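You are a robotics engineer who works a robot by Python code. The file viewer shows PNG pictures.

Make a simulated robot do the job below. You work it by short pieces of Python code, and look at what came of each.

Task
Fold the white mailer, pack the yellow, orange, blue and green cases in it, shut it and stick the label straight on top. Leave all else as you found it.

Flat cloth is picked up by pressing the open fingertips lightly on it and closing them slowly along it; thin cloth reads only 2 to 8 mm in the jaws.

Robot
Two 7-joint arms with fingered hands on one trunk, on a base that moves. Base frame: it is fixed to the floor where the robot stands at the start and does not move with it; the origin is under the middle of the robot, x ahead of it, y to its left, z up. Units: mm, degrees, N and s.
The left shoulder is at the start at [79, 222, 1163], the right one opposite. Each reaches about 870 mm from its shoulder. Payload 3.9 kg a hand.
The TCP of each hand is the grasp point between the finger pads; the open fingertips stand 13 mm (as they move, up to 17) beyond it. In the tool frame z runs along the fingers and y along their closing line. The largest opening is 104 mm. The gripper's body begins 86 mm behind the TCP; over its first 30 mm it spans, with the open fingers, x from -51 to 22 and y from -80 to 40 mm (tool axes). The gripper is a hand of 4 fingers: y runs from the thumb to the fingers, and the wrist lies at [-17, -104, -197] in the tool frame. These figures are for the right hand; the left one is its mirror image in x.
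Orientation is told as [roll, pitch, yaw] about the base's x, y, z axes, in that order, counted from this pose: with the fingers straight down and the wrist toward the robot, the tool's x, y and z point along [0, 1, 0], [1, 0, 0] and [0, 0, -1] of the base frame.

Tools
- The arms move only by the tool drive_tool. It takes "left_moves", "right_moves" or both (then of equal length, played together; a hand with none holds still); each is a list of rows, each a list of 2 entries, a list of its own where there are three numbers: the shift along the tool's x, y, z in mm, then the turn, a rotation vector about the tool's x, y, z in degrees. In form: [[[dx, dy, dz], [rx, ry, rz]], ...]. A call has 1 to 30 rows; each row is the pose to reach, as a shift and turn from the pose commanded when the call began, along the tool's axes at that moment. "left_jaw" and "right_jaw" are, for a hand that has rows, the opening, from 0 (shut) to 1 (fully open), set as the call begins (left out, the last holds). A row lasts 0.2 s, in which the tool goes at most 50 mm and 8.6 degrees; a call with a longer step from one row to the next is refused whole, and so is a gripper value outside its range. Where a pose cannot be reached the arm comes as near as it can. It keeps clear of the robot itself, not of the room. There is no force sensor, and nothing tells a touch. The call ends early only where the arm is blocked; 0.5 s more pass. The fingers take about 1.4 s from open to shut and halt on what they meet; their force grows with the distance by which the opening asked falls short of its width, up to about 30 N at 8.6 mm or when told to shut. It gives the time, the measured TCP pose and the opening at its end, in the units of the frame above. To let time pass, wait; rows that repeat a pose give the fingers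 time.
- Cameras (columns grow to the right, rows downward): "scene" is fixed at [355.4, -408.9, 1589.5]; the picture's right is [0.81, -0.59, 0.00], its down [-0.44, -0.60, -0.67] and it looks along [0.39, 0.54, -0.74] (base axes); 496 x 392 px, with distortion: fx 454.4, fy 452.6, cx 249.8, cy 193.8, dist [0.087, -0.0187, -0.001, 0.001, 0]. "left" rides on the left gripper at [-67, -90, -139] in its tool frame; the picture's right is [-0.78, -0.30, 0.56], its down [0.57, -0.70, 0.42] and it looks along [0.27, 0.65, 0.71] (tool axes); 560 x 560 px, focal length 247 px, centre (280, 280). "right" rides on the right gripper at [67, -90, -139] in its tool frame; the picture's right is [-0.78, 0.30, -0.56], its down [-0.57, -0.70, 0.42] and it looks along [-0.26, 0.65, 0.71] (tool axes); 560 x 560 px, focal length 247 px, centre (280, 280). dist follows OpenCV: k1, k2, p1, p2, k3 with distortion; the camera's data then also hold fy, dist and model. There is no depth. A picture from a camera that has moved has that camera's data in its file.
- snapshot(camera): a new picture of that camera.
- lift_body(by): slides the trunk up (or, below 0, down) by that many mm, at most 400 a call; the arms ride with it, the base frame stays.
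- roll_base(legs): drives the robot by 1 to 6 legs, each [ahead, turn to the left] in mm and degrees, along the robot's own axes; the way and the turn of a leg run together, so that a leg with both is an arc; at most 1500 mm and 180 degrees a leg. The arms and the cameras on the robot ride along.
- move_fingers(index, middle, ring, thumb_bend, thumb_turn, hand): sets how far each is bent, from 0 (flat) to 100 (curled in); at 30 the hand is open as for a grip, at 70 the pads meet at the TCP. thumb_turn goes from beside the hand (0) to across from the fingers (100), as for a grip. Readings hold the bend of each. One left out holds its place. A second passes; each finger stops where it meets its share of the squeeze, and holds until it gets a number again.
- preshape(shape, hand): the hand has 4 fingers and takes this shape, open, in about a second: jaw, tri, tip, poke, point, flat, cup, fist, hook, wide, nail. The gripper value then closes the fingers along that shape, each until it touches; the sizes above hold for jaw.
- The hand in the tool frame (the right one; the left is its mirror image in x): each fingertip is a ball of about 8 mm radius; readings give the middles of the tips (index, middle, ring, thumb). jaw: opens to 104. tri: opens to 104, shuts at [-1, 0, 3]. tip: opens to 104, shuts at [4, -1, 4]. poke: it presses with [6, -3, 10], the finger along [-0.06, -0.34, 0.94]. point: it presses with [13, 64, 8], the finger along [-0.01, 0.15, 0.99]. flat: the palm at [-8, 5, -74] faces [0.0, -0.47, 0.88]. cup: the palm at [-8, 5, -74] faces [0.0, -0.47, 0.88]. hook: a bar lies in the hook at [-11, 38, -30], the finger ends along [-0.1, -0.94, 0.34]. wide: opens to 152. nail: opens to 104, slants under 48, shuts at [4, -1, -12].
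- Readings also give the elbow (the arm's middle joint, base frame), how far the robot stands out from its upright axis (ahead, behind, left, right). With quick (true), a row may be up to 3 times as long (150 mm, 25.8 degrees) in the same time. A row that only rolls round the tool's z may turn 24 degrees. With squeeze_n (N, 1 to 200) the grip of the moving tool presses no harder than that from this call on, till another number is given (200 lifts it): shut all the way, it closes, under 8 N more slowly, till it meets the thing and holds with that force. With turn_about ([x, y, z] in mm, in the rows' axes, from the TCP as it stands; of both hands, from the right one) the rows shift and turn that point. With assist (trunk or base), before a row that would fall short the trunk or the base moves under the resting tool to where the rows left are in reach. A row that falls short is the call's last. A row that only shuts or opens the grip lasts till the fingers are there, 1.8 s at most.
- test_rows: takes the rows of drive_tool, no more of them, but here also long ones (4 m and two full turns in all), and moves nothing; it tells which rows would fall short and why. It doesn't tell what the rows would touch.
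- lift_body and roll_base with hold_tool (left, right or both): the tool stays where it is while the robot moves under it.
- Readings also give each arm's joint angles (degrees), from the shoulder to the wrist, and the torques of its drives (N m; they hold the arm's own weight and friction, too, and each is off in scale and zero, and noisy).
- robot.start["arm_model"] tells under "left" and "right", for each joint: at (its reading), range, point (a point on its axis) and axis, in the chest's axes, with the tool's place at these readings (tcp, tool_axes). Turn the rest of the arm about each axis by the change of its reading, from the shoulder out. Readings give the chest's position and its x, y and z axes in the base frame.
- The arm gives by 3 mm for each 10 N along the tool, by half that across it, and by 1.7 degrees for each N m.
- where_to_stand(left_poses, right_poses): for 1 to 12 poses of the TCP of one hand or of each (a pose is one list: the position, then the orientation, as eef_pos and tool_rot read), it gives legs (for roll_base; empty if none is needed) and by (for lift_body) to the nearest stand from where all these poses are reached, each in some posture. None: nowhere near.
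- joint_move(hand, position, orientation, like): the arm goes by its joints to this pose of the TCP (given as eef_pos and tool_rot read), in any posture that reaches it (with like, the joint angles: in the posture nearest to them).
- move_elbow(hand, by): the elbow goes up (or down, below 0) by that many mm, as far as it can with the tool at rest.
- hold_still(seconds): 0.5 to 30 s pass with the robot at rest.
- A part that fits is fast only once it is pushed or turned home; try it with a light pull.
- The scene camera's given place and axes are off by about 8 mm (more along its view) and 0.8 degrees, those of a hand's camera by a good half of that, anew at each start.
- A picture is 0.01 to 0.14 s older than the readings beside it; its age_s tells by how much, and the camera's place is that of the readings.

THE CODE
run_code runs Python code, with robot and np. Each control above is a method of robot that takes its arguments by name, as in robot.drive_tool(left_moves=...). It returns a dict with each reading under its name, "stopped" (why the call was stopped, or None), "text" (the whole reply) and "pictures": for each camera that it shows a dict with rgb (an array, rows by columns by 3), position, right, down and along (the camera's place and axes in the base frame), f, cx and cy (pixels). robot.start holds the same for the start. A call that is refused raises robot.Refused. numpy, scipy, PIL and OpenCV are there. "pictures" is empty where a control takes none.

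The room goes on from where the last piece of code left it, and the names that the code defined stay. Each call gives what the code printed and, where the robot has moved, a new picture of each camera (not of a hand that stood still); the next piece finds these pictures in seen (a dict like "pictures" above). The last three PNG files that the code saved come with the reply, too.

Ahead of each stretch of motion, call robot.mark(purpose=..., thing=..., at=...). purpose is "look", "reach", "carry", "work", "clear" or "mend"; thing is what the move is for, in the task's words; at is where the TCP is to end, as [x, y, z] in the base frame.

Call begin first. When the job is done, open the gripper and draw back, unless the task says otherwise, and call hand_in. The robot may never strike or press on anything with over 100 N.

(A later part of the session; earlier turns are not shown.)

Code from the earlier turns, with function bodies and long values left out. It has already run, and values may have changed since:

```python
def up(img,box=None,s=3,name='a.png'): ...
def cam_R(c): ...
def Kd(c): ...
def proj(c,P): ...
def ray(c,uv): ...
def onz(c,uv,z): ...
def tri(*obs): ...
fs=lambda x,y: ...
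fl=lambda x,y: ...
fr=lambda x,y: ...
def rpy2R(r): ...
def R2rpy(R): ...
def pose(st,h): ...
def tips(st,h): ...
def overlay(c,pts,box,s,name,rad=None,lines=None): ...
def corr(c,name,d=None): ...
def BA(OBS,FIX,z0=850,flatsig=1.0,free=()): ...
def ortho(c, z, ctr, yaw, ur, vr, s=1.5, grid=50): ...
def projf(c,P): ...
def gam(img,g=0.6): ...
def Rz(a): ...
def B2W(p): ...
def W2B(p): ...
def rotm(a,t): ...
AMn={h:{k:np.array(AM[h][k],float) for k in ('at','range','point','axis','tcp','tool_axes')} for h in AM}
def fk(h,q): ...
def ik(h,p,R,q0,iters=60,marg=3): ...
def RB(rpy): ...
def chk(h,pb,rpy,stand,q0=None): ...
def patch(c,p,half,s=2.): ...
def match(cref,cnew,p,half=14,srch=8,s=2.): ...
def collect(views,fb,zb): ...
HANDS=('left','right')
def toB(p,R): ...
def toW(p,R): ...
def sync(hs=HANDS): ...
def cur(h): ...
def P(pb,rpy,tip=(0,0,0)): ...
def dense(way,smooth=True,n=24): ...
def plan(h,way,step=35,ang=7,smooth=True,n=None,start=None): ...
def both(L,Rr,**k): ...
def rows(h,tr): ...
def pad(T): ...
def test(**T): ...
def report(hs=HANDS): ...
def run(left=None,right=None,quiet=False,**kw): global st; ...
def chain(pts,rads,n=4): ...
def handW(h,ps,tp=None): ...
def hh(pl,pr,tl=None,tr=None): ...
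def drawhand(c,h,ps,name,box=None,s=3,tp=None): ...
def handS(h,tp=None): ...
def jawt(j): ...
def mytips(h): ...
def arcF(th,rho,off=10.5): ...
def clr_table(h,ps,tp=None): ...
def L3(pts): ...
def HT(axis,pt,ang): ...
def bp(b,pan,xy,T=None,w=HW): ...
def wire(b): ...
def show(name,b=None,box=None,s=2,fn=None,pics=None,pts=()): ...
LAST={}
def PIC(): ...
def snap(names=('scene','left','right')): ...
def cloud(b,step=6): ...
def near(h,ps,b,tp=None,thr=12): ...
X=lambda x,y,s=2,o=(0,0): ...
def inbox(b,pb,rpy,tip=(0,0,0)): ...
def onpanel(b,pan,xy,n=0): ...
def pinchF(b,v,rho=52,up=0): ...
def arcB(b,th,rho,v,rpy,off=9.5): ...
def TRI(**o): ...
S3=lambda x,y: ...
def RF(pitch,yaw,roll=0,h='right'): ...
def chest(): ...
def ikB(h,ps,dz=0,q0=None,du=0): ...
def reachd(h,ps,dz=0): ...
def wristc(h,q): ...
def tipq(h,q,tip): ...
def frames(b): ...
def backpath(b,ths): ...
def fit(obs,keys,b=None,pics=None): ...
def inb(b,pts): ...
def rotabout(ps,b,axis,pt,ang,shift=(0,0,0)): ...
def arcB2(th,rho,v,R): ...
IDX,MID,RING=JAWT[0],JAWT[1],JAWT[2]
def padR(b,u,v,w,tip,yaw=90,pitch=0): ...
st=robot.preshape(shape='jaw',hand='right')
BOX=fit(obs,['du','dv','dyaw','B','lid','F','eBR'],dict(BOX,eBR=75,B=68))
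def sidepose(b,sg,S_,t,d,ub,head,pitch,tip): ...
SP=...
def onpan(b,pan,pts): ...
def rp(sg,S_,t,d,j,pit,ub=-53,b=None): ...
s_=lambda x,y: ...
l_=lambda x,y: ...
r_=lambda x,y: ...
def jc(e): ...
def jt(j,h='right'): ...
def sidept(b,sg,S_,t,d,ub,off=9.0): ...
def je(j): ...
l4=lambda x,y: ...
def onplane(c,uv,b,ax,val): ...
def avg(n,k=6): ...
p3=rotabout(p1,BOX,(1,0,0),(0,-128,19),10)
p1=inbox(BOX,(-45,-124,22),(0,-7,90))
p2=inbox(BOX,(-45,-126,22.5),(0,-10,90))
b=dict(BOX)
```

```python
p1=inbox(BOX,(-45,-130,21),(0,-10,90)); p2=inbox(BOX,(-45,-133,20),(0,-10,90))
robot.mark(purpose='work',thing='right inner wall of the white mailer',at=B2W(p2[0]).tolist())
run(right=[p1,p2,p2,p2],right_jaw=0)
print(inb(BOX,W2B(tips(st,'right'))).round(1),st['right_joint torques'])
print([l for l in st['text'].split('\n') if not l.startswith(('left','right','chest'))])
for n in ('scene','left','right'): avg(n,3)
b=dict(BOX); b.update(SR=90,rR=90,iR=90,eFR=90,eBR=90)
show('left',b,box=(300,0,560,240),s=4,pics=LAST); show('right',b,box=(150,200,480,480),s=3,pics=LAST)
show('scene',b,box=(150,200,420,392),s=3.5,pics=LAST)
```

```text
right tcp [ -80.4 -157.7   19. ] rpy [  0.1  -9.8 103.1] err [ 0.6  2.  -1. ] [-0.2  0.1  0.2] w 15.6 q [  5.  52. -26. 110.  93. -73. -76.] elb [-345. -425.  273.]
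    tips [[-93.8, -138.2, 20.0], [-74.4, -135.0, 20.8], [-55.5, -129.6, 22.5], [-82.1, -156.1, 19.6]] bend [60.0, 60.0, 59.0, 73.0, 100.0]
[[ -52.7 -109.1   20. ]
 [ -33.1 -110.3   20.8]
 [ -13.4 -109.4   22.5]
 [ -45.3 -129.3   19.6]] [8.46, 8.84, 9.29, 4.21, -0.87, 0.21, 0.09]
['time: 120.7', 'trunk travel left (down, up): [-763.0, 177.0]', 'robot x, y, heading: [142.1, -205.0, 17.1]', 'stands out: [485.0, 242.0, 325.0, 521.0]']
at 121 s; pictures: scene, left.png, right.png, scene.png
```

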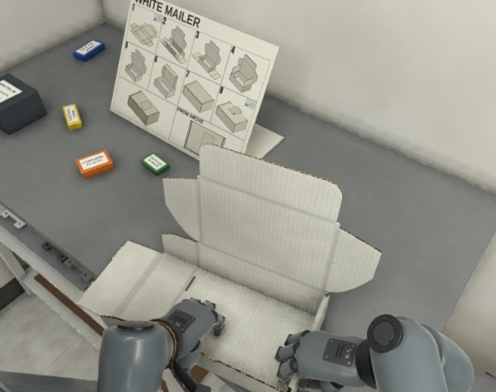

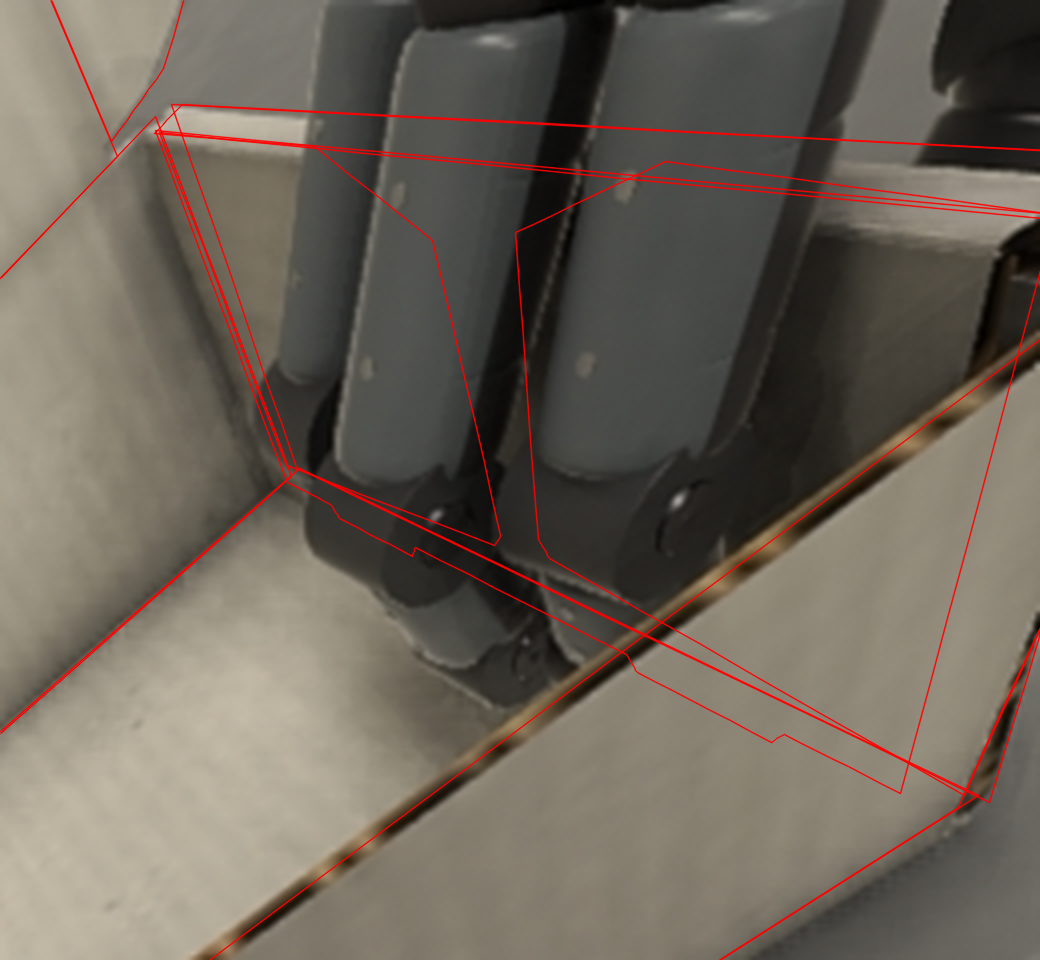

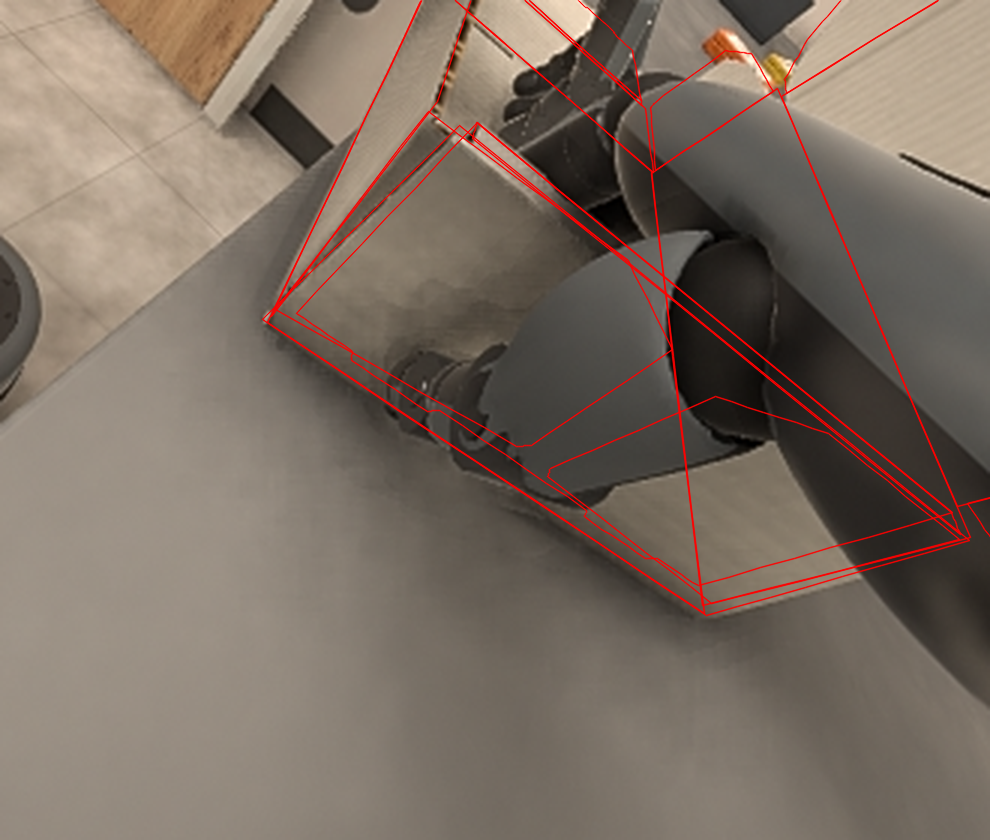

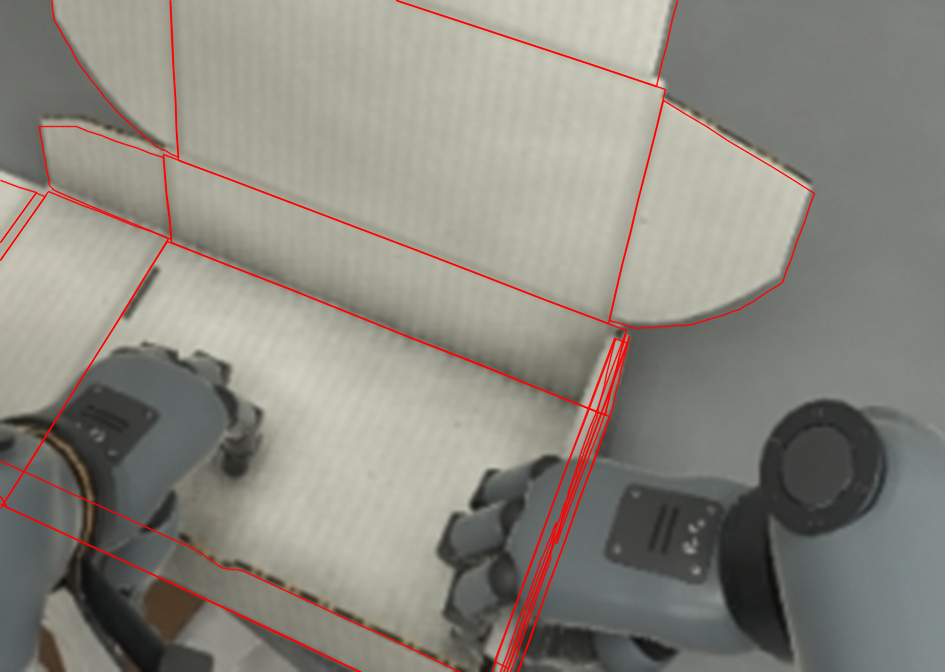

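```python
for n in ('scene','left'): avg(n,8)
def stretch(img,box,s,name,lo=None,hi=None):
    a=img[box[1]:box[3],box[0]:box[2]].astype(float); lo=np.percentile(a,1) if lo is None else lo; hi=np.percentile(a,99) if hi is None else hi
    up((255*np.clip((a-lo)/(hi-lo),0,1)**.8).astype(np.uint8),None,s,name)
stretch(LAST['left']['rgb'],(320,10,420,150),7,'a.png')
stretch(LAST['scene']['rgb'],(280,275,350,345),12,'b.png')
stretch(LAST['left']['rgb'],(500,20,560,120),9,'c.png')
```

```text
at 121 s; pictures: a.png, b.png, c.png
```

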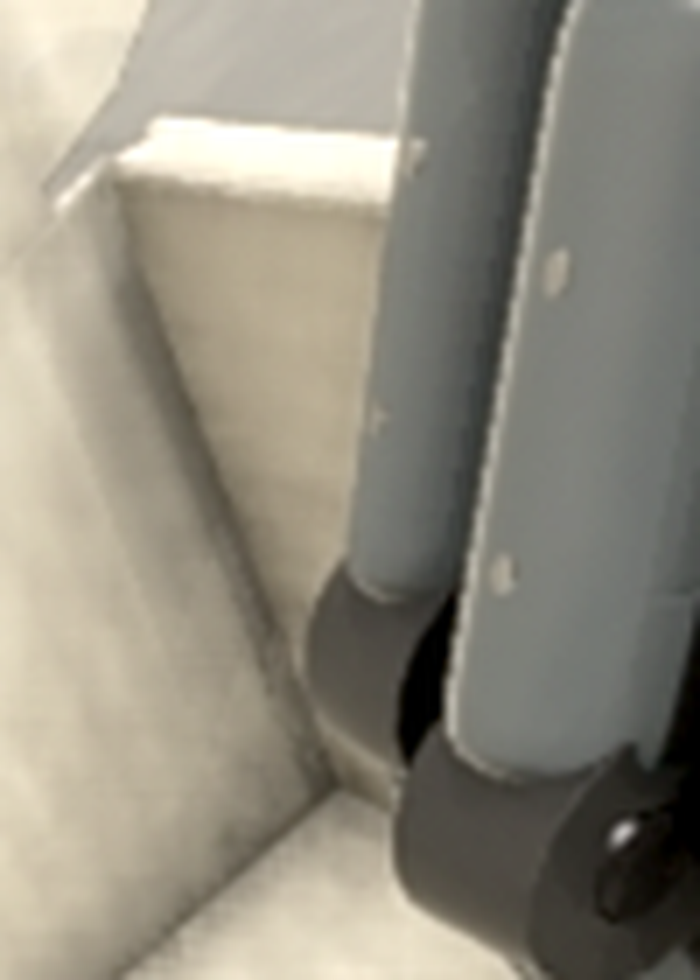

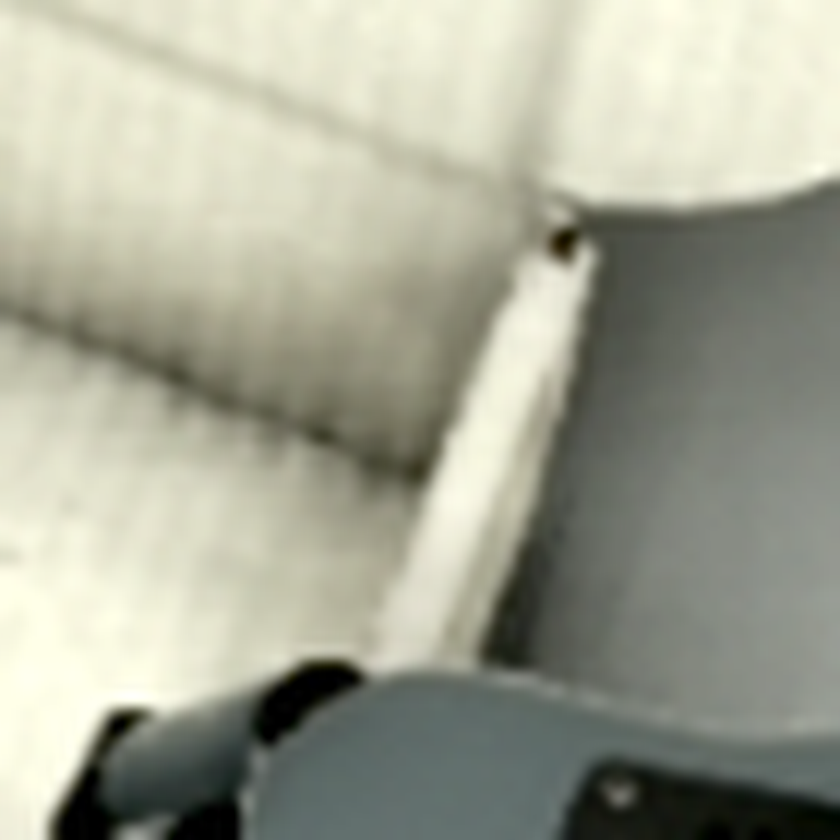

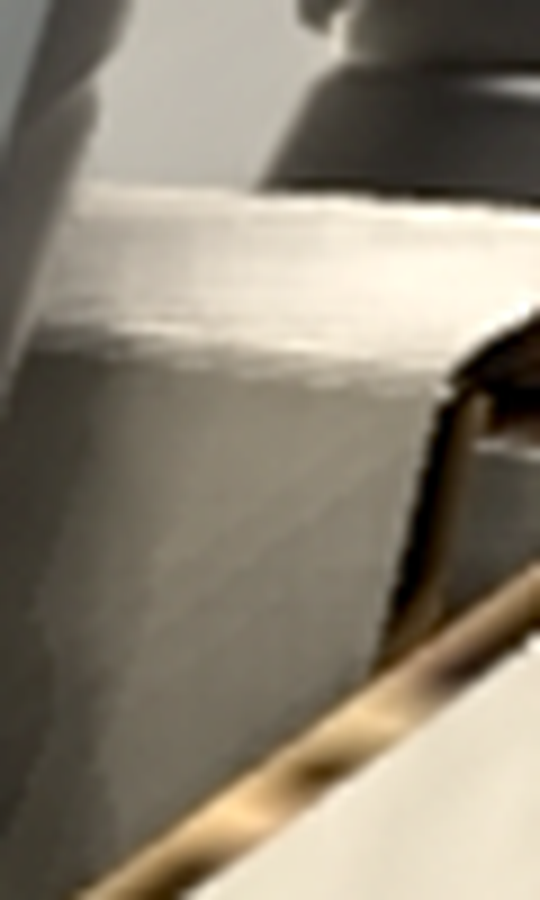

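```python
def camc(n):
    c=corr(LAST[n],n); return {k:(np.array(v) if k in('along','right','down','position') else v) for k,v in c.items()}
c=camc('left'); l7=lambda x,y:X(x,y,7,(320,10)); l9=lambda x,y:X(x,y,9,(500,20))
print('top',onplane(c,l7(122,188),BOX,0,80),'bottom',onplane(c,l7(337,790),BOX,0,80),onplane(c,l7(337,790),BOX,2,2))
print('bottom edge',onplane(c,l7(392,815),BOX,2,2))
print('front top',onplane(c,l9(440,395),BOX,0,-78),'front low',onplane(c,l9(375,670),BOX,0,-78))
print('strip front edge',onplane(c,l9(540,305),BOX,0,-78),onplane(c,l9(458,365),BOX,0,-78))
print('base corner',onplane(c,l4(960,818),BOX,2,1))
print('outer top rear',onplane(c,l7(150,122),BOX,0,83.5))
```

```text
top [  80.  -117.9   74.8] bottom [  80.  -117.3    1.6] [  79.3 -117.     2. ]
bottom edge [  66.4 -117.5    2. ]
front top [ -78. -116.   76.] front low [ -78.  -115.5   65.9]
strip front edge [ -78.  -119.3   76.5] [ -78.  -116.5   76.7]
base corner [ -82.3 -121.5    1. ]
outer top rear [  83.5 -124.1   76.2]
at 121 s; pictures: none, as the robot has not moved
```

```python
BOX.update(du=-66.8+0.5,dv=-17.6,SR=90,rR=90,iR=90,eFR=90,eBR=90)
p1=inbox(BOX,(-45.5,-132.5,18),(0,-6,90)); p2=inbox(BOX,(-45.5,-131,16),(0,-3,90))
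robot.mark(purpose='work',thing='right inner wall of the white mailer, seat the tabs',at=B2W(p2[0]).tolist())
run(right=[p1,p2,p2])
p3=inbox(BOX,(-45.5,-127,22),(0,-2,90)); p4=inbox(BOX,(-45.5,-124,30),(0,-1,90)); p5=inbox(BOX,(-45.5,-123,45),(0,0,90))
robot.mark(purpose='clear',thing='right wall of the white mailer',at=B2W(p5[0]).tolist())
run(right=[p2,p3,p4,p5],right_jaw=.55)
for n in ('scene','left','right'): avg(n,3)
show('left',BOX,box=(300,0,560,240),s=4,pics=LAST); show('right',BOX,box=(150,200,480,480),s=3,pics=LAST)
show('scene',BOX,box=(150,200,420,392),s=3.5,pics=LAST)
```

```text
right tcp [ -80.6 -156.1   20.4] rpy [  0.1  -3.2 103. ] err [ 0.8 -0.7  4.4] [0.2 0.1 0.1] w 14.3 q [  6.  53. -30. 114.  85. -72. -70.] elb [-344. -427.  276.]
    tips [[-94.5, -137.8, 18.6], [-74.7, -133.4, 19.8], [-55.6, -128.6, 21.6], [-80.7, -153.8, 19.1]] bend [61.0, 61.0, 60.0, 72.0, 100.0]
right tcp [ -81.9 -146.3   44.1] rpy [  0.1   0.2 102.9] err [ 1.3  1.3 -0.9] [-0.2  0.1 -0. ] w 57.3 q [  8.  54. -30. 120.  82. -73. -63.] elb [-336. -432.  284.]
    tips [[-99.6, -113.6, 40.0], [-79.3, -108.8, 40.0], [-57.6, -103.7, 44.2], [-73.6, -182.6, 41.1]] bend [48.0, 48.0, 48.0, 48.0, 100.0]
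at 124 s; pictures: scene, right, left.png, right.png, scene.png
```

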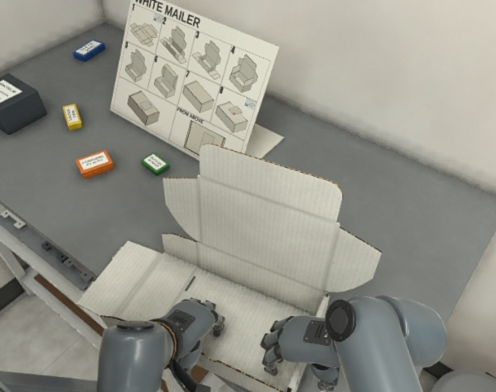

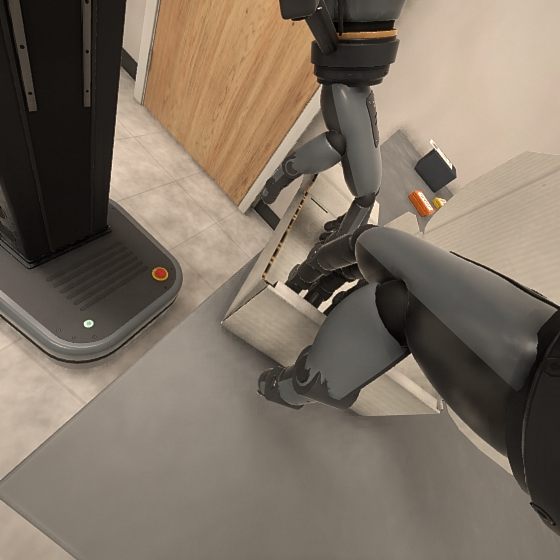

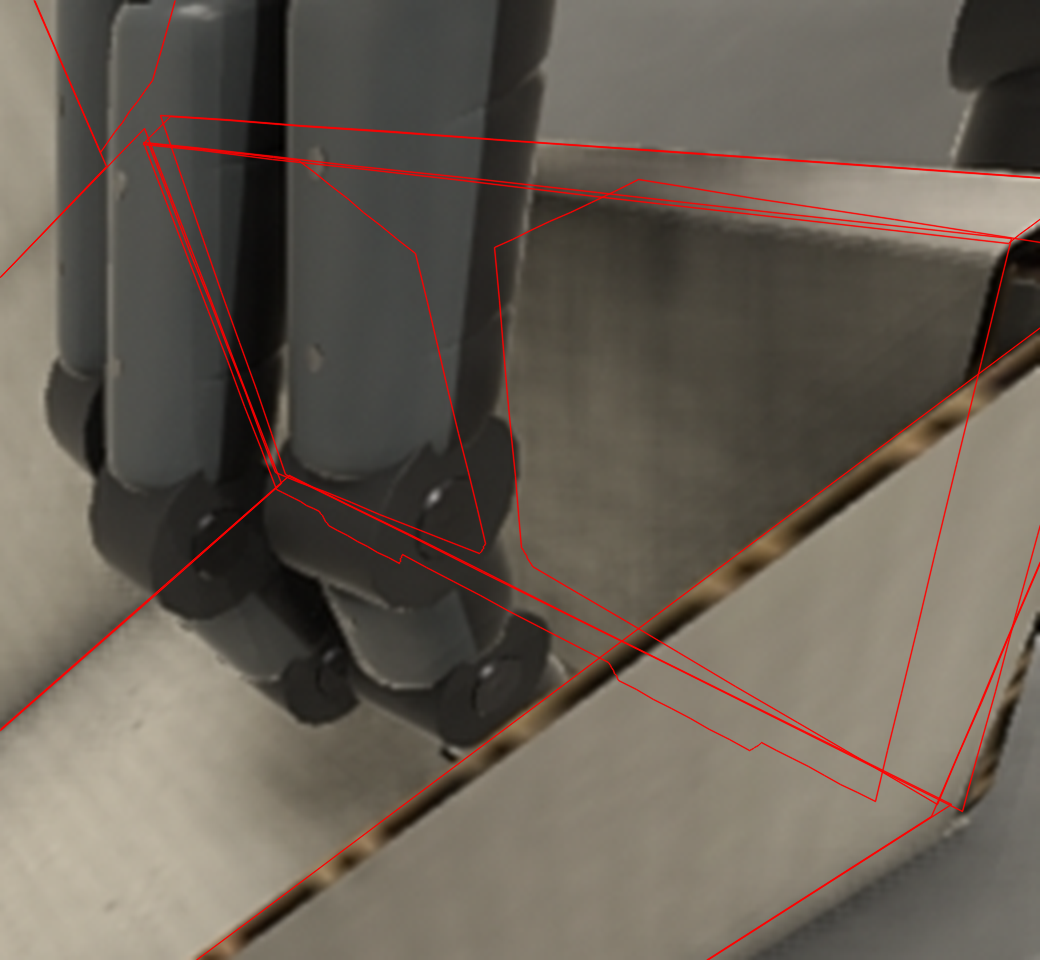

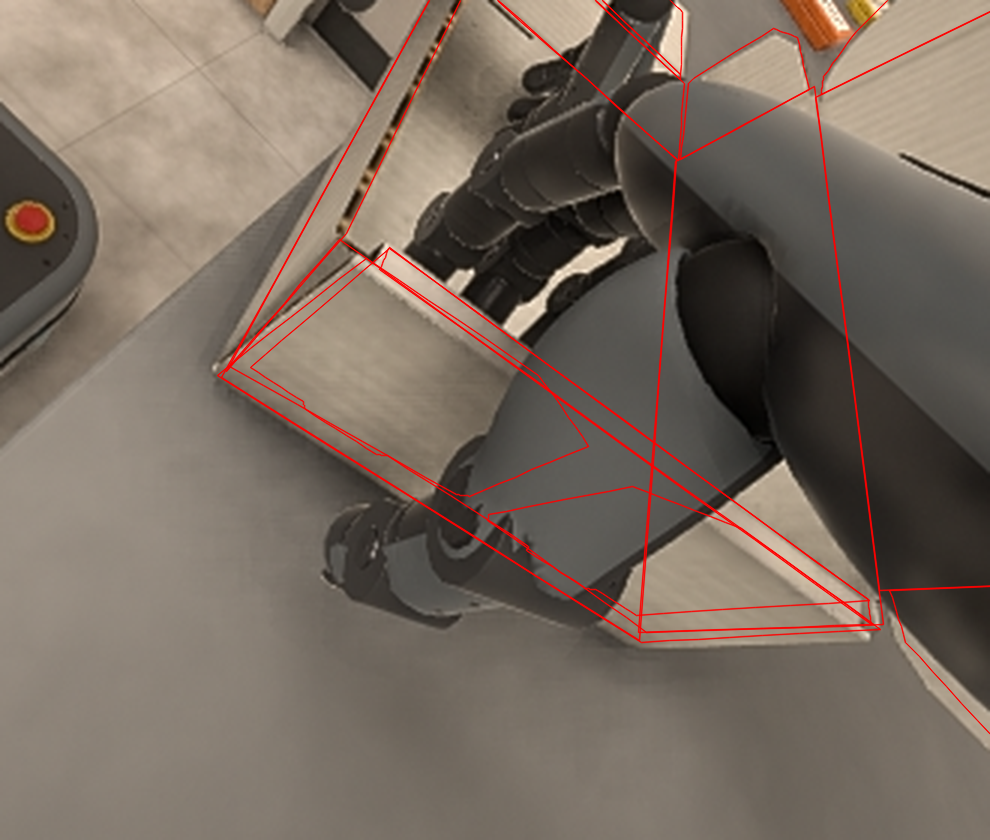

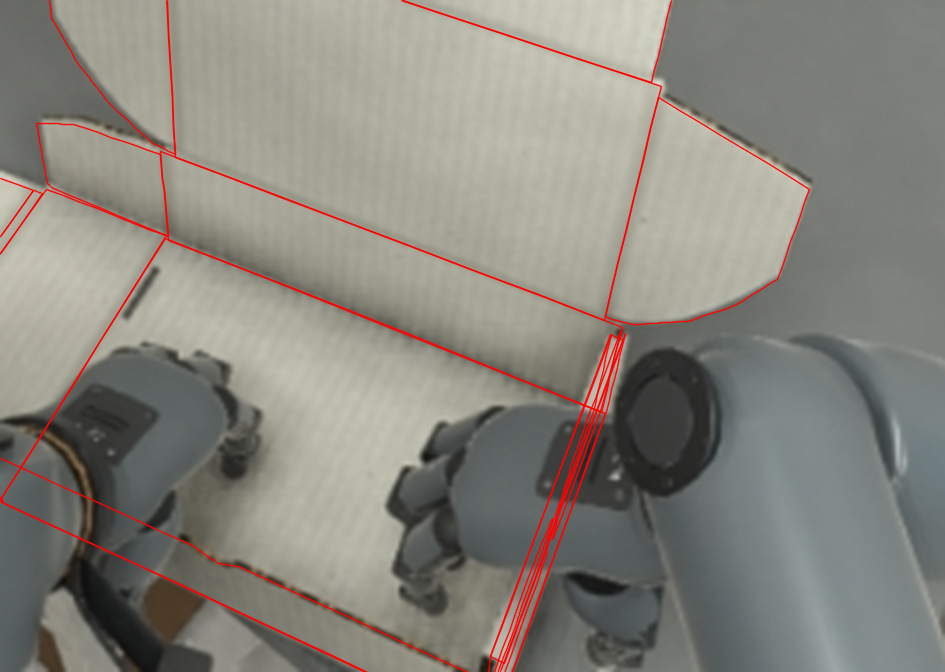

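```python
s2=lambda x,y:X(x,y,3.5,(150,200))
obs=[('scene','dR',(286,-180),s2(812,184)),('scene','lid',(315,-114),s2(664,82)),('scene','eBL',(138.5,199.5),s2(41,120)),('scene','base',(59.7,119),s2(158,268)),('scene','base',(26.5,119),s2(125,318)),
('scene','iL',(76,280),(127,240.5)),('scene','iL',(-76,280),(77.5,304)),
('left','F',(-81,-122.7),l4(962,820)),('right','SR',(-82.5,-125.2),r_(216,369)),('right','SR',(82.5,-125.2),r_(640,647)),('right','F',(-157,-122.7),r_(342,236))]
BOX=fit(obs,['du','dv','dyaw','B','F'],BOX)
for h in HANDS: print(h,AMn[h]['range'].tolist())
IDXL,MIDL,RINGL=[np.array(t)*[-1,1,1] for t in (IDX,MID,RING)]
def padL(b,u,v,w,tip,yaw=-90,pitch=0): return inbox(b,(u,v,w),(0,pitch,yaw),tip)
def seqL(b):
    fe=[padL(b,u,v,30,IDXL) for u,v in [(-150,186),(-116,176),(-83,162),(-56,146),(-42,129),(-38,103),(-56,79)]]
    be=[padL(b,u,v,30,RINGL) for u,v in [(148,186),(119,177),(86,162),(56,146),(37,129),(38,103),(58,80)]]
    sp=[sidepose(b,1,*a,IDXL)[0] for a in SP]
    end=[inbox(b,(-45,116,70),(0,-5,-90)),inbox(b,(-45,124,22),(0,-8,-90))]
    return fe,be,sp,end
for dz,du in ((0,0),(0,-80),(100,0),(60,-60)):
    print('dz,du',dz,du); q=np.array([-6,55,25,120,-90,-75,65.])
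    for nm,ws in zip(('fe','be','sp','end'),seqL(BOX)):
        for w in ws[::2]:
            q,e,a,pts=ikB('left',w,dz,q,du)
            print('  ',nm,q.round(),round(e),round(a),'elb',pts[3].round())
```

```text
{'du': -66.3, 'dv': -18.8, 'dyaw': 12.3, 'B': 85.4, 'F': 85.1} res [1.4 1.3 0.4 1.2 1.4 1.7 1.5 4.4 2.  0.9 1.5]
left [[-66.0, 170.0], [-23.0, 147.0], [-147.0, 147.0], [2.0, 144.0], [-164.0, 164.0], [-115.0, 115.0], [-172.0, 172.0]]
right [[-66.0, 170.0], [-23.0, 147.0], [-147.0, 147.0], [2.0, 144.0], [-164.0, 164.0], [-115.0, 115.0], [-172.0, 172.0]]
dz,du 0 0
   fe [  85.   83. -138.  135. -154.    4. -154.] 0 0 elb [-258.  486.  518.]
   fe [  94.   71. -140.  125. -147.   -2. -149.] 0 0 elb [-205.  447.  535.]
   fe [  97.   61. -138.  118. -143.   -5. -143.] 0 0 elb [-171.  410.  540.]
   fe [  93.   57. -130.  118. -139.    3. -143.] 0 0 elb [-155.  395.  521.]
   be [  99.   55. -144.   92. -158.  -28. -122.] 0 0 elb [-152.  384.  542.]
   be [ 101.   57. -144.  105. -152.  -18. -130.] 0 0 elb [-159.  390.  551.]
   be [  99.   57. -140.  112. -144.  -10. -138.] 0 0 elb [-159.  392.  546.]
   be [ 100.   48. -138.  107. -141.   -9. -134.] 0 0 elb [-134.  352.  543.]
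   sp [ -31.   74.  -33.  102. -153.  -39. -167.] 0 0 elb [-493.  505.  377.]
   sp [ -23.   93.  -37.  114. -150.  -36. -161.] 0 0 elb [-436.  526.  454.]
   sp [  92.   91. -136.  124. -160.  -29. -142.] 0 0 elb [-295.  498.  541.]
   sp [ 100.   77. -135.  127. -148.  -15. -142.] 0 0 elb [-228.  457.  559.]
   sp [ 102.   69. -135.  126. -143.   -8. -141.] 0 0 elb [-199.  431.  565.]
   end [  96.   60. -128.  122. -139.    1. -142.] 0 0 elb [-166.  405.  537.]
dz,du 0 -80
   fe [  96.   70. -141.  124. -153.   -4. -141.] 0 0 elb [-284.  445.  541.]
   fe [ 101.   58. -143.  112. -146.  -12. -138.] 0 0 elb [-244.  397.  552.]
   fe [ 102.   50. -142.  104. -144.  -15. -131.] 0 0 elb [-219.  358.  552.]
   fe [ 102.   44. -137.  104. -140.  -10. -131.] 0 0 elb [-207.  332.  546.]
   be [  96.   44. -144.   72. -157.  -38. -116.] 0 0 elb [-205.  343.  515.]
   be [ 100.   47. -144.   88. -153.  -28. -121.] 0 0 elb [-212.  350.  539.]
   be [ 102.   46. -143.   97. -146.  -20. -127.] 0 0 elb [-212.  344.  548.]
   be [ 103.   38. -141.   91. -144.  -20. -122.] 0 0 elb [-196.  303.  542.]
   sp [ -12.   76.  -45.   97. -147.  -35. -164.] 0 0 elb [-515.  511.  364.]
   sp [   6.   91.  -58.  109. -150.  -32. -153.] 0 0 elb [-466.  525.  439.]
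   sp [  93.   80. -132.  111. -154.  -34. -137.] 0 0 elb [-321.  472.  540.]
   sp [ 103.   66. -135.  113. -147.  -22. -134.] 0 0 elb [-268.  419.  567.]
   sp [ 107.   58. -137.  112. -143.  -17. -131.] 0 0 elb [-245.  385.  579.]
   end [ 104.   48. -135.  108. -139.  -12. -131.] 0 0 elb [-217.  347.  563.]
dz,du 100 0
   fe [  66.  -20.  144.  105.  -39. -105.  169.] 42 15 elb [-178.  118.  408.]
   fe [  71.  -20.  144.  101.  -39. -101.  169.] 45 21 elb [-168.  112.  428.]
   fe [ 73. -20. 144.  96. -38. -99. 169.] 52 26 elb [-165.  110.  435.]
   fe [  70.  -20.  144.   90.  -37. -101.  169.] 72 31 elb [-171.  113.  422.]
   be [ 79. -12. 144.  88. -39. -84. 169.] 37 31 elb [-137.  137.  466.]
   be [ 79. -20. 144.  96. -35. -89. 169.] 35 28 elb [-156.  103.  457.]
   be [ 75. -20. 144.  94. -36. -95. 169.] 47 27 elb [-162.  108.  442.]
   be [ 74. -20. 144.  87. -34. -93. 169.] 59 33 elb [-163.  109.  438.]
   sp [  43.   -4.  144.   77.  -12. -112.  169.] 33 31 elb [-227.  219.  326.]
   sp [  61.   -7.  144.   95.  -33. -112.  169.] 26 29 elb [-166.  186.  391.]
   sp [  79.  -18.  144.  104.  -47. -112.  169.] 34 20 elb [-149.  113.  461.]
   sp [  80.  -20.  144.  101.  -45. -112.  169.] 65 24 elb [-155.  101.  462.]
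   sp [  78.  -20.  144.   99.  -43. -112.  169.] 74 28 elb [-157.  103.  456.]
   end [  73.  -20.  144.   92.  -39. -108.  169.] 82 32 elb [-165.  110.  434.]
dz,du 60 -60
   fe [  76.   70. -129.  117. -154.   -1. -150.] 0 0 elb [-270.  460.  534.]
   fe [  85.   58. -135.  106. -146.   -9. -145.] 0 0 elb [-223.  412.  549.]
   fe [  89.   49. -136.   98. -143.  -12. -139.] 0 0 elb [-196.  371.  552.]
   fe [  88.   44. -132.   99. -140.   -7. -139.] 0 0 elb [-184.  349.  543.]
   be [  87.   41. -143.   67. -153.  -37. -123.] 0 0 elb [-181.  340.  529.]
   be [  90.   44. -142.   83. -148.  -26. -129.] 0 0 elb [-186.  351.  549.]
   be [  90.   45. -138.   92. -144.  -17. -135.] 0 0 elb [-187.  354.  552.]
   be [  92.   36. -138.   86. -142.  -18. -129.] 0 0 elb [-171.  311.  548.]
   sp [  -7.   67.  -54.   85. -149.  -41. -167.] 0 0 elb [-486.  494.  383.]
   sp [   8.   82.  -65.   99. -150.  -37. -159.] 0 0 elb [-440.  519.  454.]
   sp [  77.   76. -124.  106. -152.  -33. -146.] 0 0 elb [-292.  475.  551.]
   sp [  88.   64. -128.  108. -146.  -20. -142.] 0 0 elb [-241.  429.  571.]
   sp [  92.   58. -130.  108. -143.  -14. -140.] 0 0 elb [-218.  400.  579.]
   end [  90.   48. -129.  103. -140.   -8. -140.] 0 0 elb [-193.  364.  559.]
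at 124 s; pictures: none, as the robot has not moved
```

```python
def ikpath(h,way,dz=0,du=0,q=None,step=25,start=None,every=None):
    q=np.array(st[h+'_joint angles'] if q is None else q,float); s=start or cur(h); out=[]
    for w in way:
        worst=0
        for ps in plan(h,[w],step=step,start=s):
            q,e,a,pts=ikB(h,ps,dz,q,du); worst=max(worst,e+3*a)
        s=w; out.append((q.round().astype(int).tolist(),round(worst),pts[3].round().astype(int).tolist()))
    return out
fe,be,sp,end=seqL(BOX)
goL=[inbox(BOX,(-66,50,70),(0,0,-3)),inbox(BOX,(-75,110,112),(0,0,-25)),inbox(BOX,(-110,200,105),(0,0,-65)),padL(BOX,-150,190,70,IDXL)]
for dz,du in ((0,0),(0,-70),(80,0)):
    print('dz,du',dz,du)
    for o in ikpath('left',goL+fe[::2]+be[::2]+sp[::2]+end,dz,du): print('  ',o)
```

```text
dz,du 0 0
   ([-17, 8, -61, 121, -42, -86, 59], 0, [-483, 249, 175])
   ([-37, 5, -52, 140, -33, -73, 15], 0, [-574, 220, 213])
   ([-43, -20, -28, 141, -4, -96, -58], 150, [-554, 107, 235])
   ([-37, -20, -4, 141, 23, -112, -89], 66, [-534, 124, 216])
   ([-43, -20, -5, 141, 23, -106, -93], 24, [-555, 119, 229])
   ([-30, 16, -12, 137, 44, -88, -62], 0, [-539, 302, 202])
   ([-18, 27, -18, 132, 49, -80, -50], 0, [-479, 358, 202])
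   ([-14, 30, -29, 132, 43, -75, -41], 0, [-460, 364, 200])
   ([7, 48, -21, 107, 76, -70, -55], 0, [-353, 443, 260])
   ([-1, 51, -24, 120, 71, -64, -47], 0, [-391, 455, 266])
   ([-5, 51, -29, 128, 62, -62, -40], 0, [-411, 452, 262])
   ([4, 45, -35, 123, 58, -63, -35], 0, [-369, 428, 242])
   ([-51, 23, 9, 116, 114, -49, -103], 0, [-632, 321, 278])
   ([-49, 21, 14, 129, 99, -61, -85], 0, [-626, 317, 269])
   ([-30, 35, 4, 137, 89, -72, -64], 0, [-533, 395, 244])
   ([-21, 28, -11, 141, 66, -78, -50], 0, [-492, 364, 208])
   ([-16, 30, -18, 140, 57, -77, -43], 0, [-471, 372, 207])
   ([-12, 30, -29, 136, 47, -75, -38], 0, [-452, 368, 201])
   ([-15, 32, -28, 129, 51, -66, -46], 0, [-467, 373, 206])
dz,du 0 -70
   ([-4, 6, -55, 114, -32, -88, 58], 0, [-485, 244, 166])
   ([-13, 14, -46, 134, -17, -82, 28], 0, [-530, 283, 174])
   ([-28, -20, -16, 141, 8, -100, -57], 13, [-566, 124, 202])
   ([-27, -6, -4, 141, 33, -109, -73], 12, [-584, 194, 187])
   ([-30, 18, -10, 137, 47, -87, -62], 0, [-610, 313, 206])
   ([-14, 31, -15, 128, 55, -80, -51], 0, [-529, 376, 206])
   ([-2, 35, -23, 121, 58, -75, -45], 0, [-468, 395, 214])
   ([2, 35, -32, 121, 53, -71, -37], 0, [-447, 391, 213])
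   ([22, 46, -28, 91, 81, -69, -58], 0, [-355, 428, 275])
   ([14, 50, -30, 106, 77, -64, -49], 0, [-394, 446, 274])
   ([10, 51, -35, 116, 70, -60, -40], 0, [-412, 449, 270])
   ([18, 45, -40, 110, 67, -61, -36], 0, [-373, 422, 259])
   ([-41, 29, 4, 113, 112, -41, -95], 0, [-657, 360, 256])
   ([-38, 34, 7, 123, 102, -49, -78], 0, [-643, 387, 263])
   ([-15, 45, -4, 127, 94, -64, -61], 0, [-526, 439, 253])
   ([-3, 46, -19, 130, 78, -62, -44], 0, [-470, 439, 249])
   ([2, 46, -26, 129, 69, -64, -36], 0, [-447, 435, 247])
   ([7, 42, -35, 126, 59, -64, -31], 0, [-426, 418, 236])
   ([3, 42, -36, 119, 62, -57, -40], 0, [-442, 416, 231])
dz,du 80 0
   ([-12, 15, -63, 110, -38, -78, 72], 0, [-463, 284, 255])
   ([-17, 34, -58, 131, -25, -68, 51], 0, [-487, 373, 291])
   ([4, 83, -75, 140, -9, -28, 47], 0, [-397, 519, 471])
   ([30, 90, -105, 132, -8, -6, 33], 0, [-353, 522, 520])
   ([24, 82, -100, 124, -12, -6, 35], 0, [-352, 516, 481])
   ([43, 77, -111, 119, -1, -3, 36], 0, [-291, 500, 485])
   ([53, 69, -115, 114, 8, -4, 36], 0, [-248, 478, 483])
   ([49, 63, -109, 116, 16, -13, 30], 0, [-237, 462, 455])
   ([62, 64, -119, 85, -1, 24, 54], 0, [-210, 454, 495])
   ([53, 68, -108, 94, -22, 17, 68], 0, [-242, 473, 481])
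   ([51, 67, -107, 101, -37, 10, 82], 0, [-244, 473, 472])
   ([55, 59, -107, 94, -45, 11, 96], 0, [-211, 443, 461])
   ([-38, 38, -25, 84, -14, 42, 23], 0, [-572, 390, 345])
   ([-38, 56, -28, 100, -14, 36, 30], 0, [-549, 455, 399])
   ([-5, 78, -53, 111, -25, 30, 52], 0, [-412, 514, 451])
   ([20, 76, -73, 114, -43, 18, 78], 0, [-341, 507, 453])
   ([37, 74, -88, 113, -55, 13, 96], 0, [-292, 496, 468])
   ([55, 64, -107, 108, -65, 5, 116], 0, [-224, 459, 475])
   ([31, 61, -87, 99, -60, 12, 96], 0, [-284, 465, 405])
at 124 s; pictures: none, as the robot has not moved
```

```python
print('left in box',inb(BOX,cur('left')[0]),R2rpy(cur('left')[1]),'right',inb(BOX,cur('right')[0]))
BOX.update(eFL=-6,eBL=-1)
holdR=inbox(BOX,(-62,-32,4.8),(-1.2,1,0))
goR=[inbox(BOX,(-46,-122,80),(0,0,88)),inbox(BOX,(-52,-112,106),(0,0,70)),inbox(BOX,(-62,-70,108),(0,0,25)),inbox(BOX,(-66,-38,92),(0,0,3)),inbox(BOX,(-66,-32,40),(-1,1,0)),inbox(BOX,(-65,-32,16),(-1.2,1,0))]
goL=[inbox(BOX,(-70,42,50),(0,0,0)),inbox(BOX,(-76,66,98),(0,0,-8)),inbox(BOX,(-95,150,110),(0,0,-40)),inbox(BOX,(-128,228,100),(0,0,-75)),padL(BOX,-150,188,62,IDXL),padL(BOX,-150,186,30,IDXL)]
for du in (-120,):
    for o in ikpath('left',[cur('left')]+goL+fe[::2]+be[::2]+sp[::2]+end,0,du): print('  ',o)
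    for o in ikpath('right',[cur('right')]+goR,0,du): print(' R',o)
T=both(goL,goR,step=26,ang=7.5); print(len(T['left']))
for l,r in zip(T['left'],T['right']): print(inb(BOX,l[0])[0].round(),inb(BOX,r[0])[0].round(),hh(l,r,jt(.9),jt(.7))[0],near('left',l,BOX,jt(.9),6),near('right',r,BOX,jt(.7),6))
```

```text
left in box [[-65.7  39.2   5. ]] [ 1.5  2.  12.5] right [[ -44.  -122.3   45. ]]
   ([6, 5, -53, 96, -25, -82, 67], 0, [-481, 237, 170])
   ([5, 6, -53, 104, -26, -87, 64], 0, [-486, 241, 169])
   ([2, 8, -50, 116, -23, -89, 51], 0, [-499, 254, 168])
   ([-9, 24, -36, 136, 6, -78, 14], 0, [-557, 338, 186])
   ([-19, 25, -13, 141, 44, -85, -34], 0, [-603, 350, 199])
   ([-17, 38, -13, 136, 60, -79, -47], 0, [-593, 408, 230])
   ([-17, 41, -17, 131, 59, -72, -49], 0, [-591, 416, 236])
   ([-17, 42, -18, 131, 60, -71, -48], 0, [-589, 421, 240])
   ([-2, 43, -23, 120, 64, -70, -46], 0, [-514, 424, 236])
   ([9, 41, -29, 112, 65, -68, -43], 0, [-460, 415, 238])
   ([13, 39, -36, 113, 60, -66, -36], 0, [-442, 402, 234])
   ([33, 43, -33, 77, 85, -68, -63], 0, [-357, 407, 290])
   ([24, 48, -35, 95, 81, -63, -52], 0, [-398, 432, 283])
   ([20, 49, -38, 106, 75, -60, -43], 0, [-418, 438, 278])
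   ([27, 43, -43, 99, 72, -60, -40], 0, [-380, 407, 271])
   ([-32, 32, 1, 109, 110, -37, -90], 0, [-668, 379, 241])
   ([-29, 39, 2, 118, 101, -45, -74], 0, [-647, 410, 253])
   ([-4, 46, -8, 118, 96, -64, -60], 0, [-525, 442, 252])
   ([7, 46, -22, 121, 82, -62, -45], 0, [-472, 435, 253])
   ([12, 45, -28, 120, 74, -63, -38], 0, [-450, 430, 255])
   ([16, 42, -37, 116, 65, -62, -33], 0, [-430, 413, 248])
   ([13, 41, -38, 110, 68, -56, -42], 0, [-445, 411, 240])
 R ([28, 45, -35, 94, 87, -78, -70], 0, [-364, -387, 285])
 R ([30, 51, -36, 100, 91, -76, -64], 0, [-364, -406, 306])
 R ([25, 57, -35, 112, 85, -65, -41], 0, [-390, -432, 319])
 R ([13, 51, -39, 127, 33, -62, 22], 0, [-438, -418, 271])
 R ([9, 38, -45, 125, 7, -74, 45], 0, [-450, -366, 222])
 R ([8, 34, -49, 117, 1, -70, 49], 0, [-458, -351, 211])
 R ([8, 33, -50, 113, -1, -67, 50], 0, [-461, -348, 208])
18
[-67.  40.  17.] [ -44. -122.   57.] 78.1 {'mid-base': 2, 'idx-base': 3, 'thumb-F': -3} {}
[-69.  41.  42.] [ -46. -122.   80.] 80.5 {} {}
[-72.  46.  66.] [ -48. -120.   94.] 81.0 {} {}
[-74.  56.  88.] [ -51. -115.  104.] 84.5 {} {}
[-77.  71. 100.] [ -53. -110.  106.] 91.1 {} {}
[-81.  88. 104.] [ -55. -105.  107.] 97.3 {} {}
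[-85. 108. 107.] [-56. -99. 107.] 108.4 {} {}
[-89. 129. 109.] [-58. -93. 108.] 121.8 {} {}
[-94. 148. 110.] [-59. -86. 108.] 135.2 {} {}
[-100.  165.  110.] [-60. -79. 108.] 148.6 {} {}
[-107.  183.  109.] [-62. -71. 108.] 163.9 {} {}
[-114.  199.  107.] [-63. -61. 106.] 178.1 {} {}
[-121.  214.  104.] [-65. -49. 102.] 172.1 {} {}
[-128.  227.  100.] [-66. -40.  94.] 158.3 {} {}
[-134.  239.   89.] [-66. -35.  76.] 152.5 {} {}
[-138.  247.   69.] [-66. -32.  52.] 152.6 {'ring-eFL': 2} {}
[-138.  246.   45.] [-66. -32.  28.] 150.1 {'ring-eFL': 0} {'thumb-F': 4}
[-138.  245.   33.] [-65. -32.  16.] 148.7 {'ring-eFL': 0} {'mid-base': 2, 'ring-base': 6, 'idx-base': 2, 'thumb-F': -5}
at 124 s; pictures: none, as the robot has not moved
```

```python
holdR=inbox(BOX,(-68,-15,4.8),(-1.2,1,0))
fe[0]=padL(BOX,-160,186,30,IDXL)
print([hh(w,holdR,None,jt(.8))[0] for w in fe+be+sp+end])
robot.mark(purpose='reach',thing='white mailer, left ears (stand back for room)',at=B2W(cur('left')[0]).tolist())
st=robot.roll_base(legs=[[-120,0]],hold_tool='both')
print(st['stopped'],st['robot x, y, heading'],st['chest position']); report()
snap(); show('scene',BOX,pics=LAST); show('left',BOX,pics=LAST,s=1.5)
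```

```text
[np.float64(128.3), np.float64(126.7), np.float64(128.9), np.float64(129.1), np.float64(113.2), np.float64(87.3), np.float64(62.6), np.float64(205.6), np.float64(183.7), np.float64(157.3), np.float64(134.5), np.float64(115.5), np.float64(89.6), np.float64(70.8), np.float64(250.0), np.float64(237.5), np.float64(207.5), np.float64(164.8), np.float64(125.5), np.float64(102.1), np.float64(83.8), np.float64(74.5), np.float64(66.7), np.float64(38.9), np.float64(50.3)]
None [28.5, -237.6, 17.3] [29.3, -237.4, 1309.3]
left tcp [-137.5    6.4   14. ] rpy [ 1.4  0.1 12.4] err [1.3 1.  9. ] [ 0.3 -1.9 -0.2] w 73.1 q [  6.   6. -53.  97. -27. -82.  67.] elb [-482.  241.  169.]
    tips [[-93.0, 5.2, 10.0], [-97.7, 26.5, 10.7], [-101.8, 48.0, 13.9], [-180.2, -2.8, 11.3]] bend [43.0, 43.0, 43.0, 41.0, 99.0]
right tcp [ -79.4 -145.8   45.2] rpy [  0.1   0.1 102.9] err [3.8 1.9 0.2] [-0.1  0.1 -0. ] w 57.4 q [ 27.  43. -34.  93.  85. -79. -70.] elb [-359. -382.  277.]
    tips [[-97.2, -113.1, 41.2], [-76.8, -108.2, 41.1], [-55.2, -103.2, 45.4], [-71.2, -182.0, 42.2]] bend [48.0, 48.0, 48.0, 48.0, 100.0]
at 127 s; pictures: scene, scene.png, left.png
```

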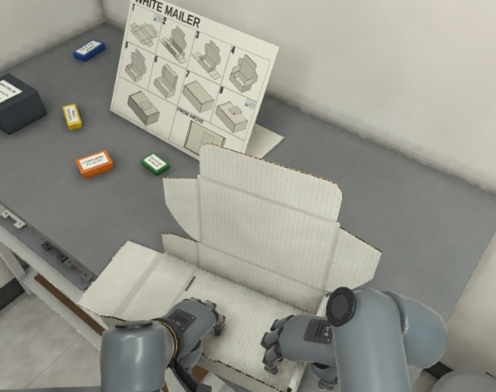

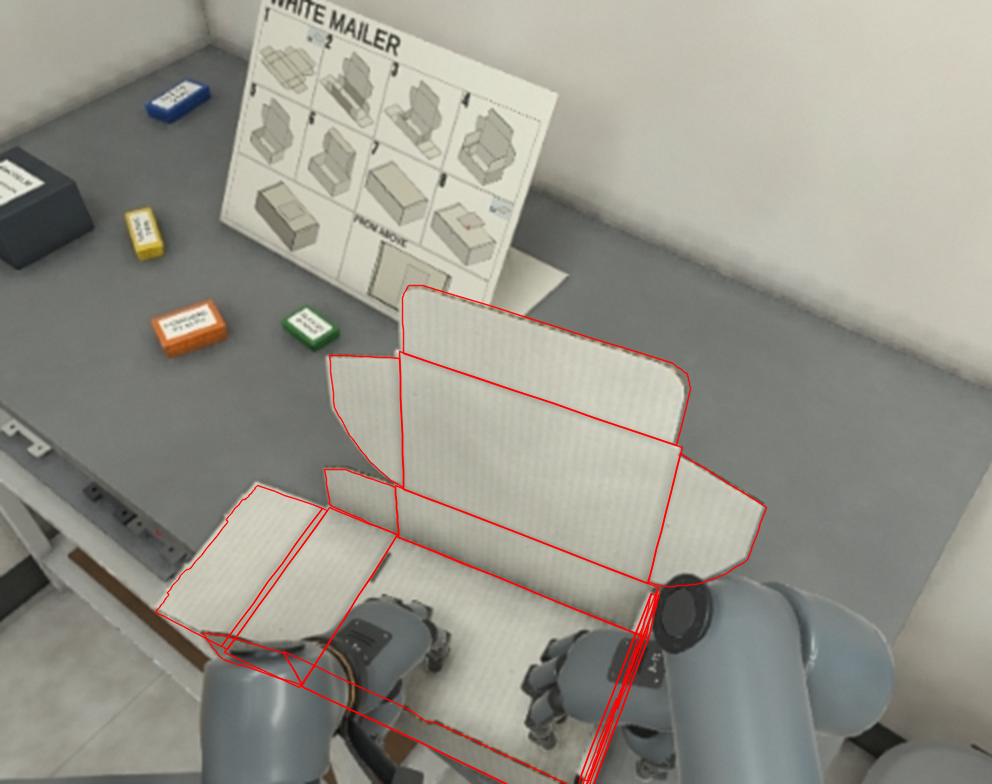

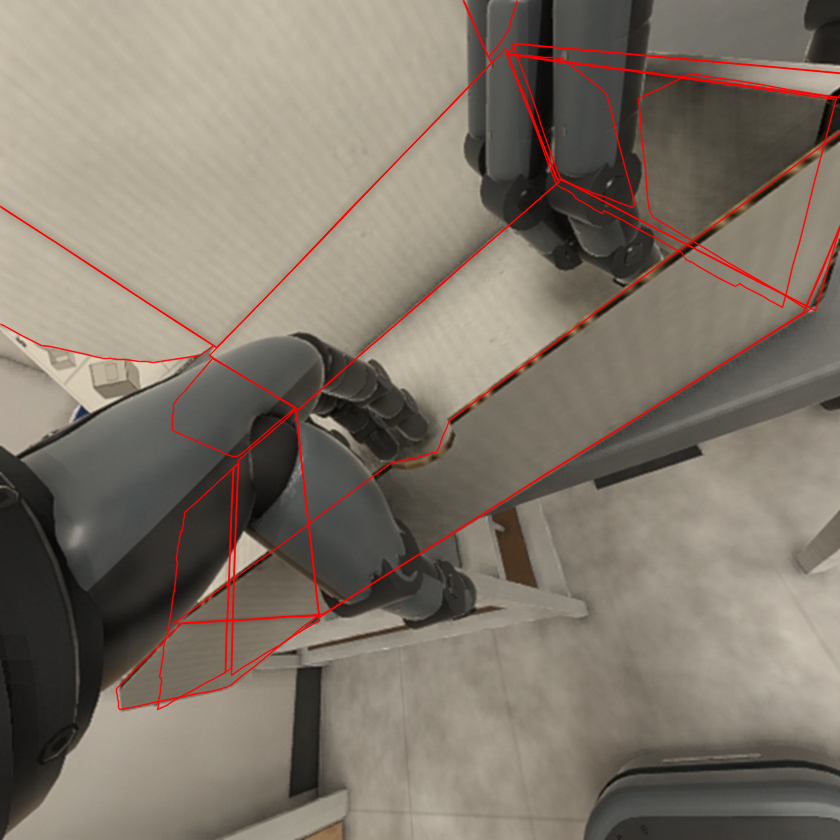

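```python
sync(['right'])
goR=[inbox(BOX,(-44,-122,80),(0,0,88)),inbox(BOX,(-52,-110,106),(0,0,70)),inbox(BOX,(-64,-60,108),(0,0,25)),inbox(BOX,(-70,-21,90),(0,0,3)),inbox(BOX,(-69,-15,40),(-1,1,0)),inbox(BOX,(-68,-15,16),(-1.2,1,0))]
goL=[inbox(BOX,(-70,42,50),(0,0,0)),inbox(BOX,(-76,66,98),(0,0,-8)),inbox(BOX,(-100,150,110),(0,0,-40)),inbox(BOX,(-138,228,100),(0,0,-75)),padL(BOX,-162,188,62,IDXL),padL(BOX,-162,186,30,IDXL)]
T=both(goL,goR,step=26,ang=7.5)
T['right']+= [inbox(BOX,(-68,-15,9),(-1.2,1,0)),holdR]
print(min(hh(l,r,jt(.9),jt(.7))[0] for l,r in zip(T['left'],T['right'])))
t=robot.test_rows(left_moves=rows('left',T['left']+[T['left'][-1]]*2),right_moves=rows('right',T['right'])); print(t['text'][:150])
if 'every row' in t['text']:
    robot.mark(purpose='reach',thing='white mailer, front left ear; right hand holds the base',at=B2W(goL[-1][0]).tolist())
    run(**T,left_jaw=1,right_jaw=.8)
    snap(); show('scene',BOX,pics=LAST); show('left',BOX,pics=LAST,s=1.5); show('right',BOX,pics=LAST,s=1.5)
```

```text
78.2
every row is in reach
left fingertips at the last pose, as now bent (base frame): [[309.0, -17.0, 886.0], [328.0, -6.0, 887.0], [347.0, 4.0, 890.0], [
left tcp [-262.   189.9   38.1] rpy [  1.8   0.  -77.5] err [3.2 1.4 5.1] [ 0.4 -1.8  0.1] w 103.2 q [-22.  18. -10. 133.  47. -88. -60.] elb [-621.  314.  190.]
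    tips [[-261.3, 130.6, 35.2], [-237.6, 134.5, 35.0], [-215.7, 139.0, 38.5], [-275.6, 248.4, 36.4]] bend [31.0, 30.0, 30.0, 30.0, 98.0]
right tcp [-129.5  -48.3   11.8] rpy [-1.2 -1.1 12.5] err [ 0.1 -0.4  7. ] [ 0.5 -2.1  0.1] w 82.9 q [  1.  25. -47. 112.  -9. -66.  44.] elb [-488. -311.  189.]
    tips [[-83.8, -27.3, 8.8], [-80.0, -48.7, 9.3], [-73.7, -70.0, 14.0], [-178.4, -59.7, 7.9]] bend [38.0, 39.0, 38.0, 38.0, 99.0]
at 132 s; pictures: scene, right, left, scene.png, left.png, right.png
```

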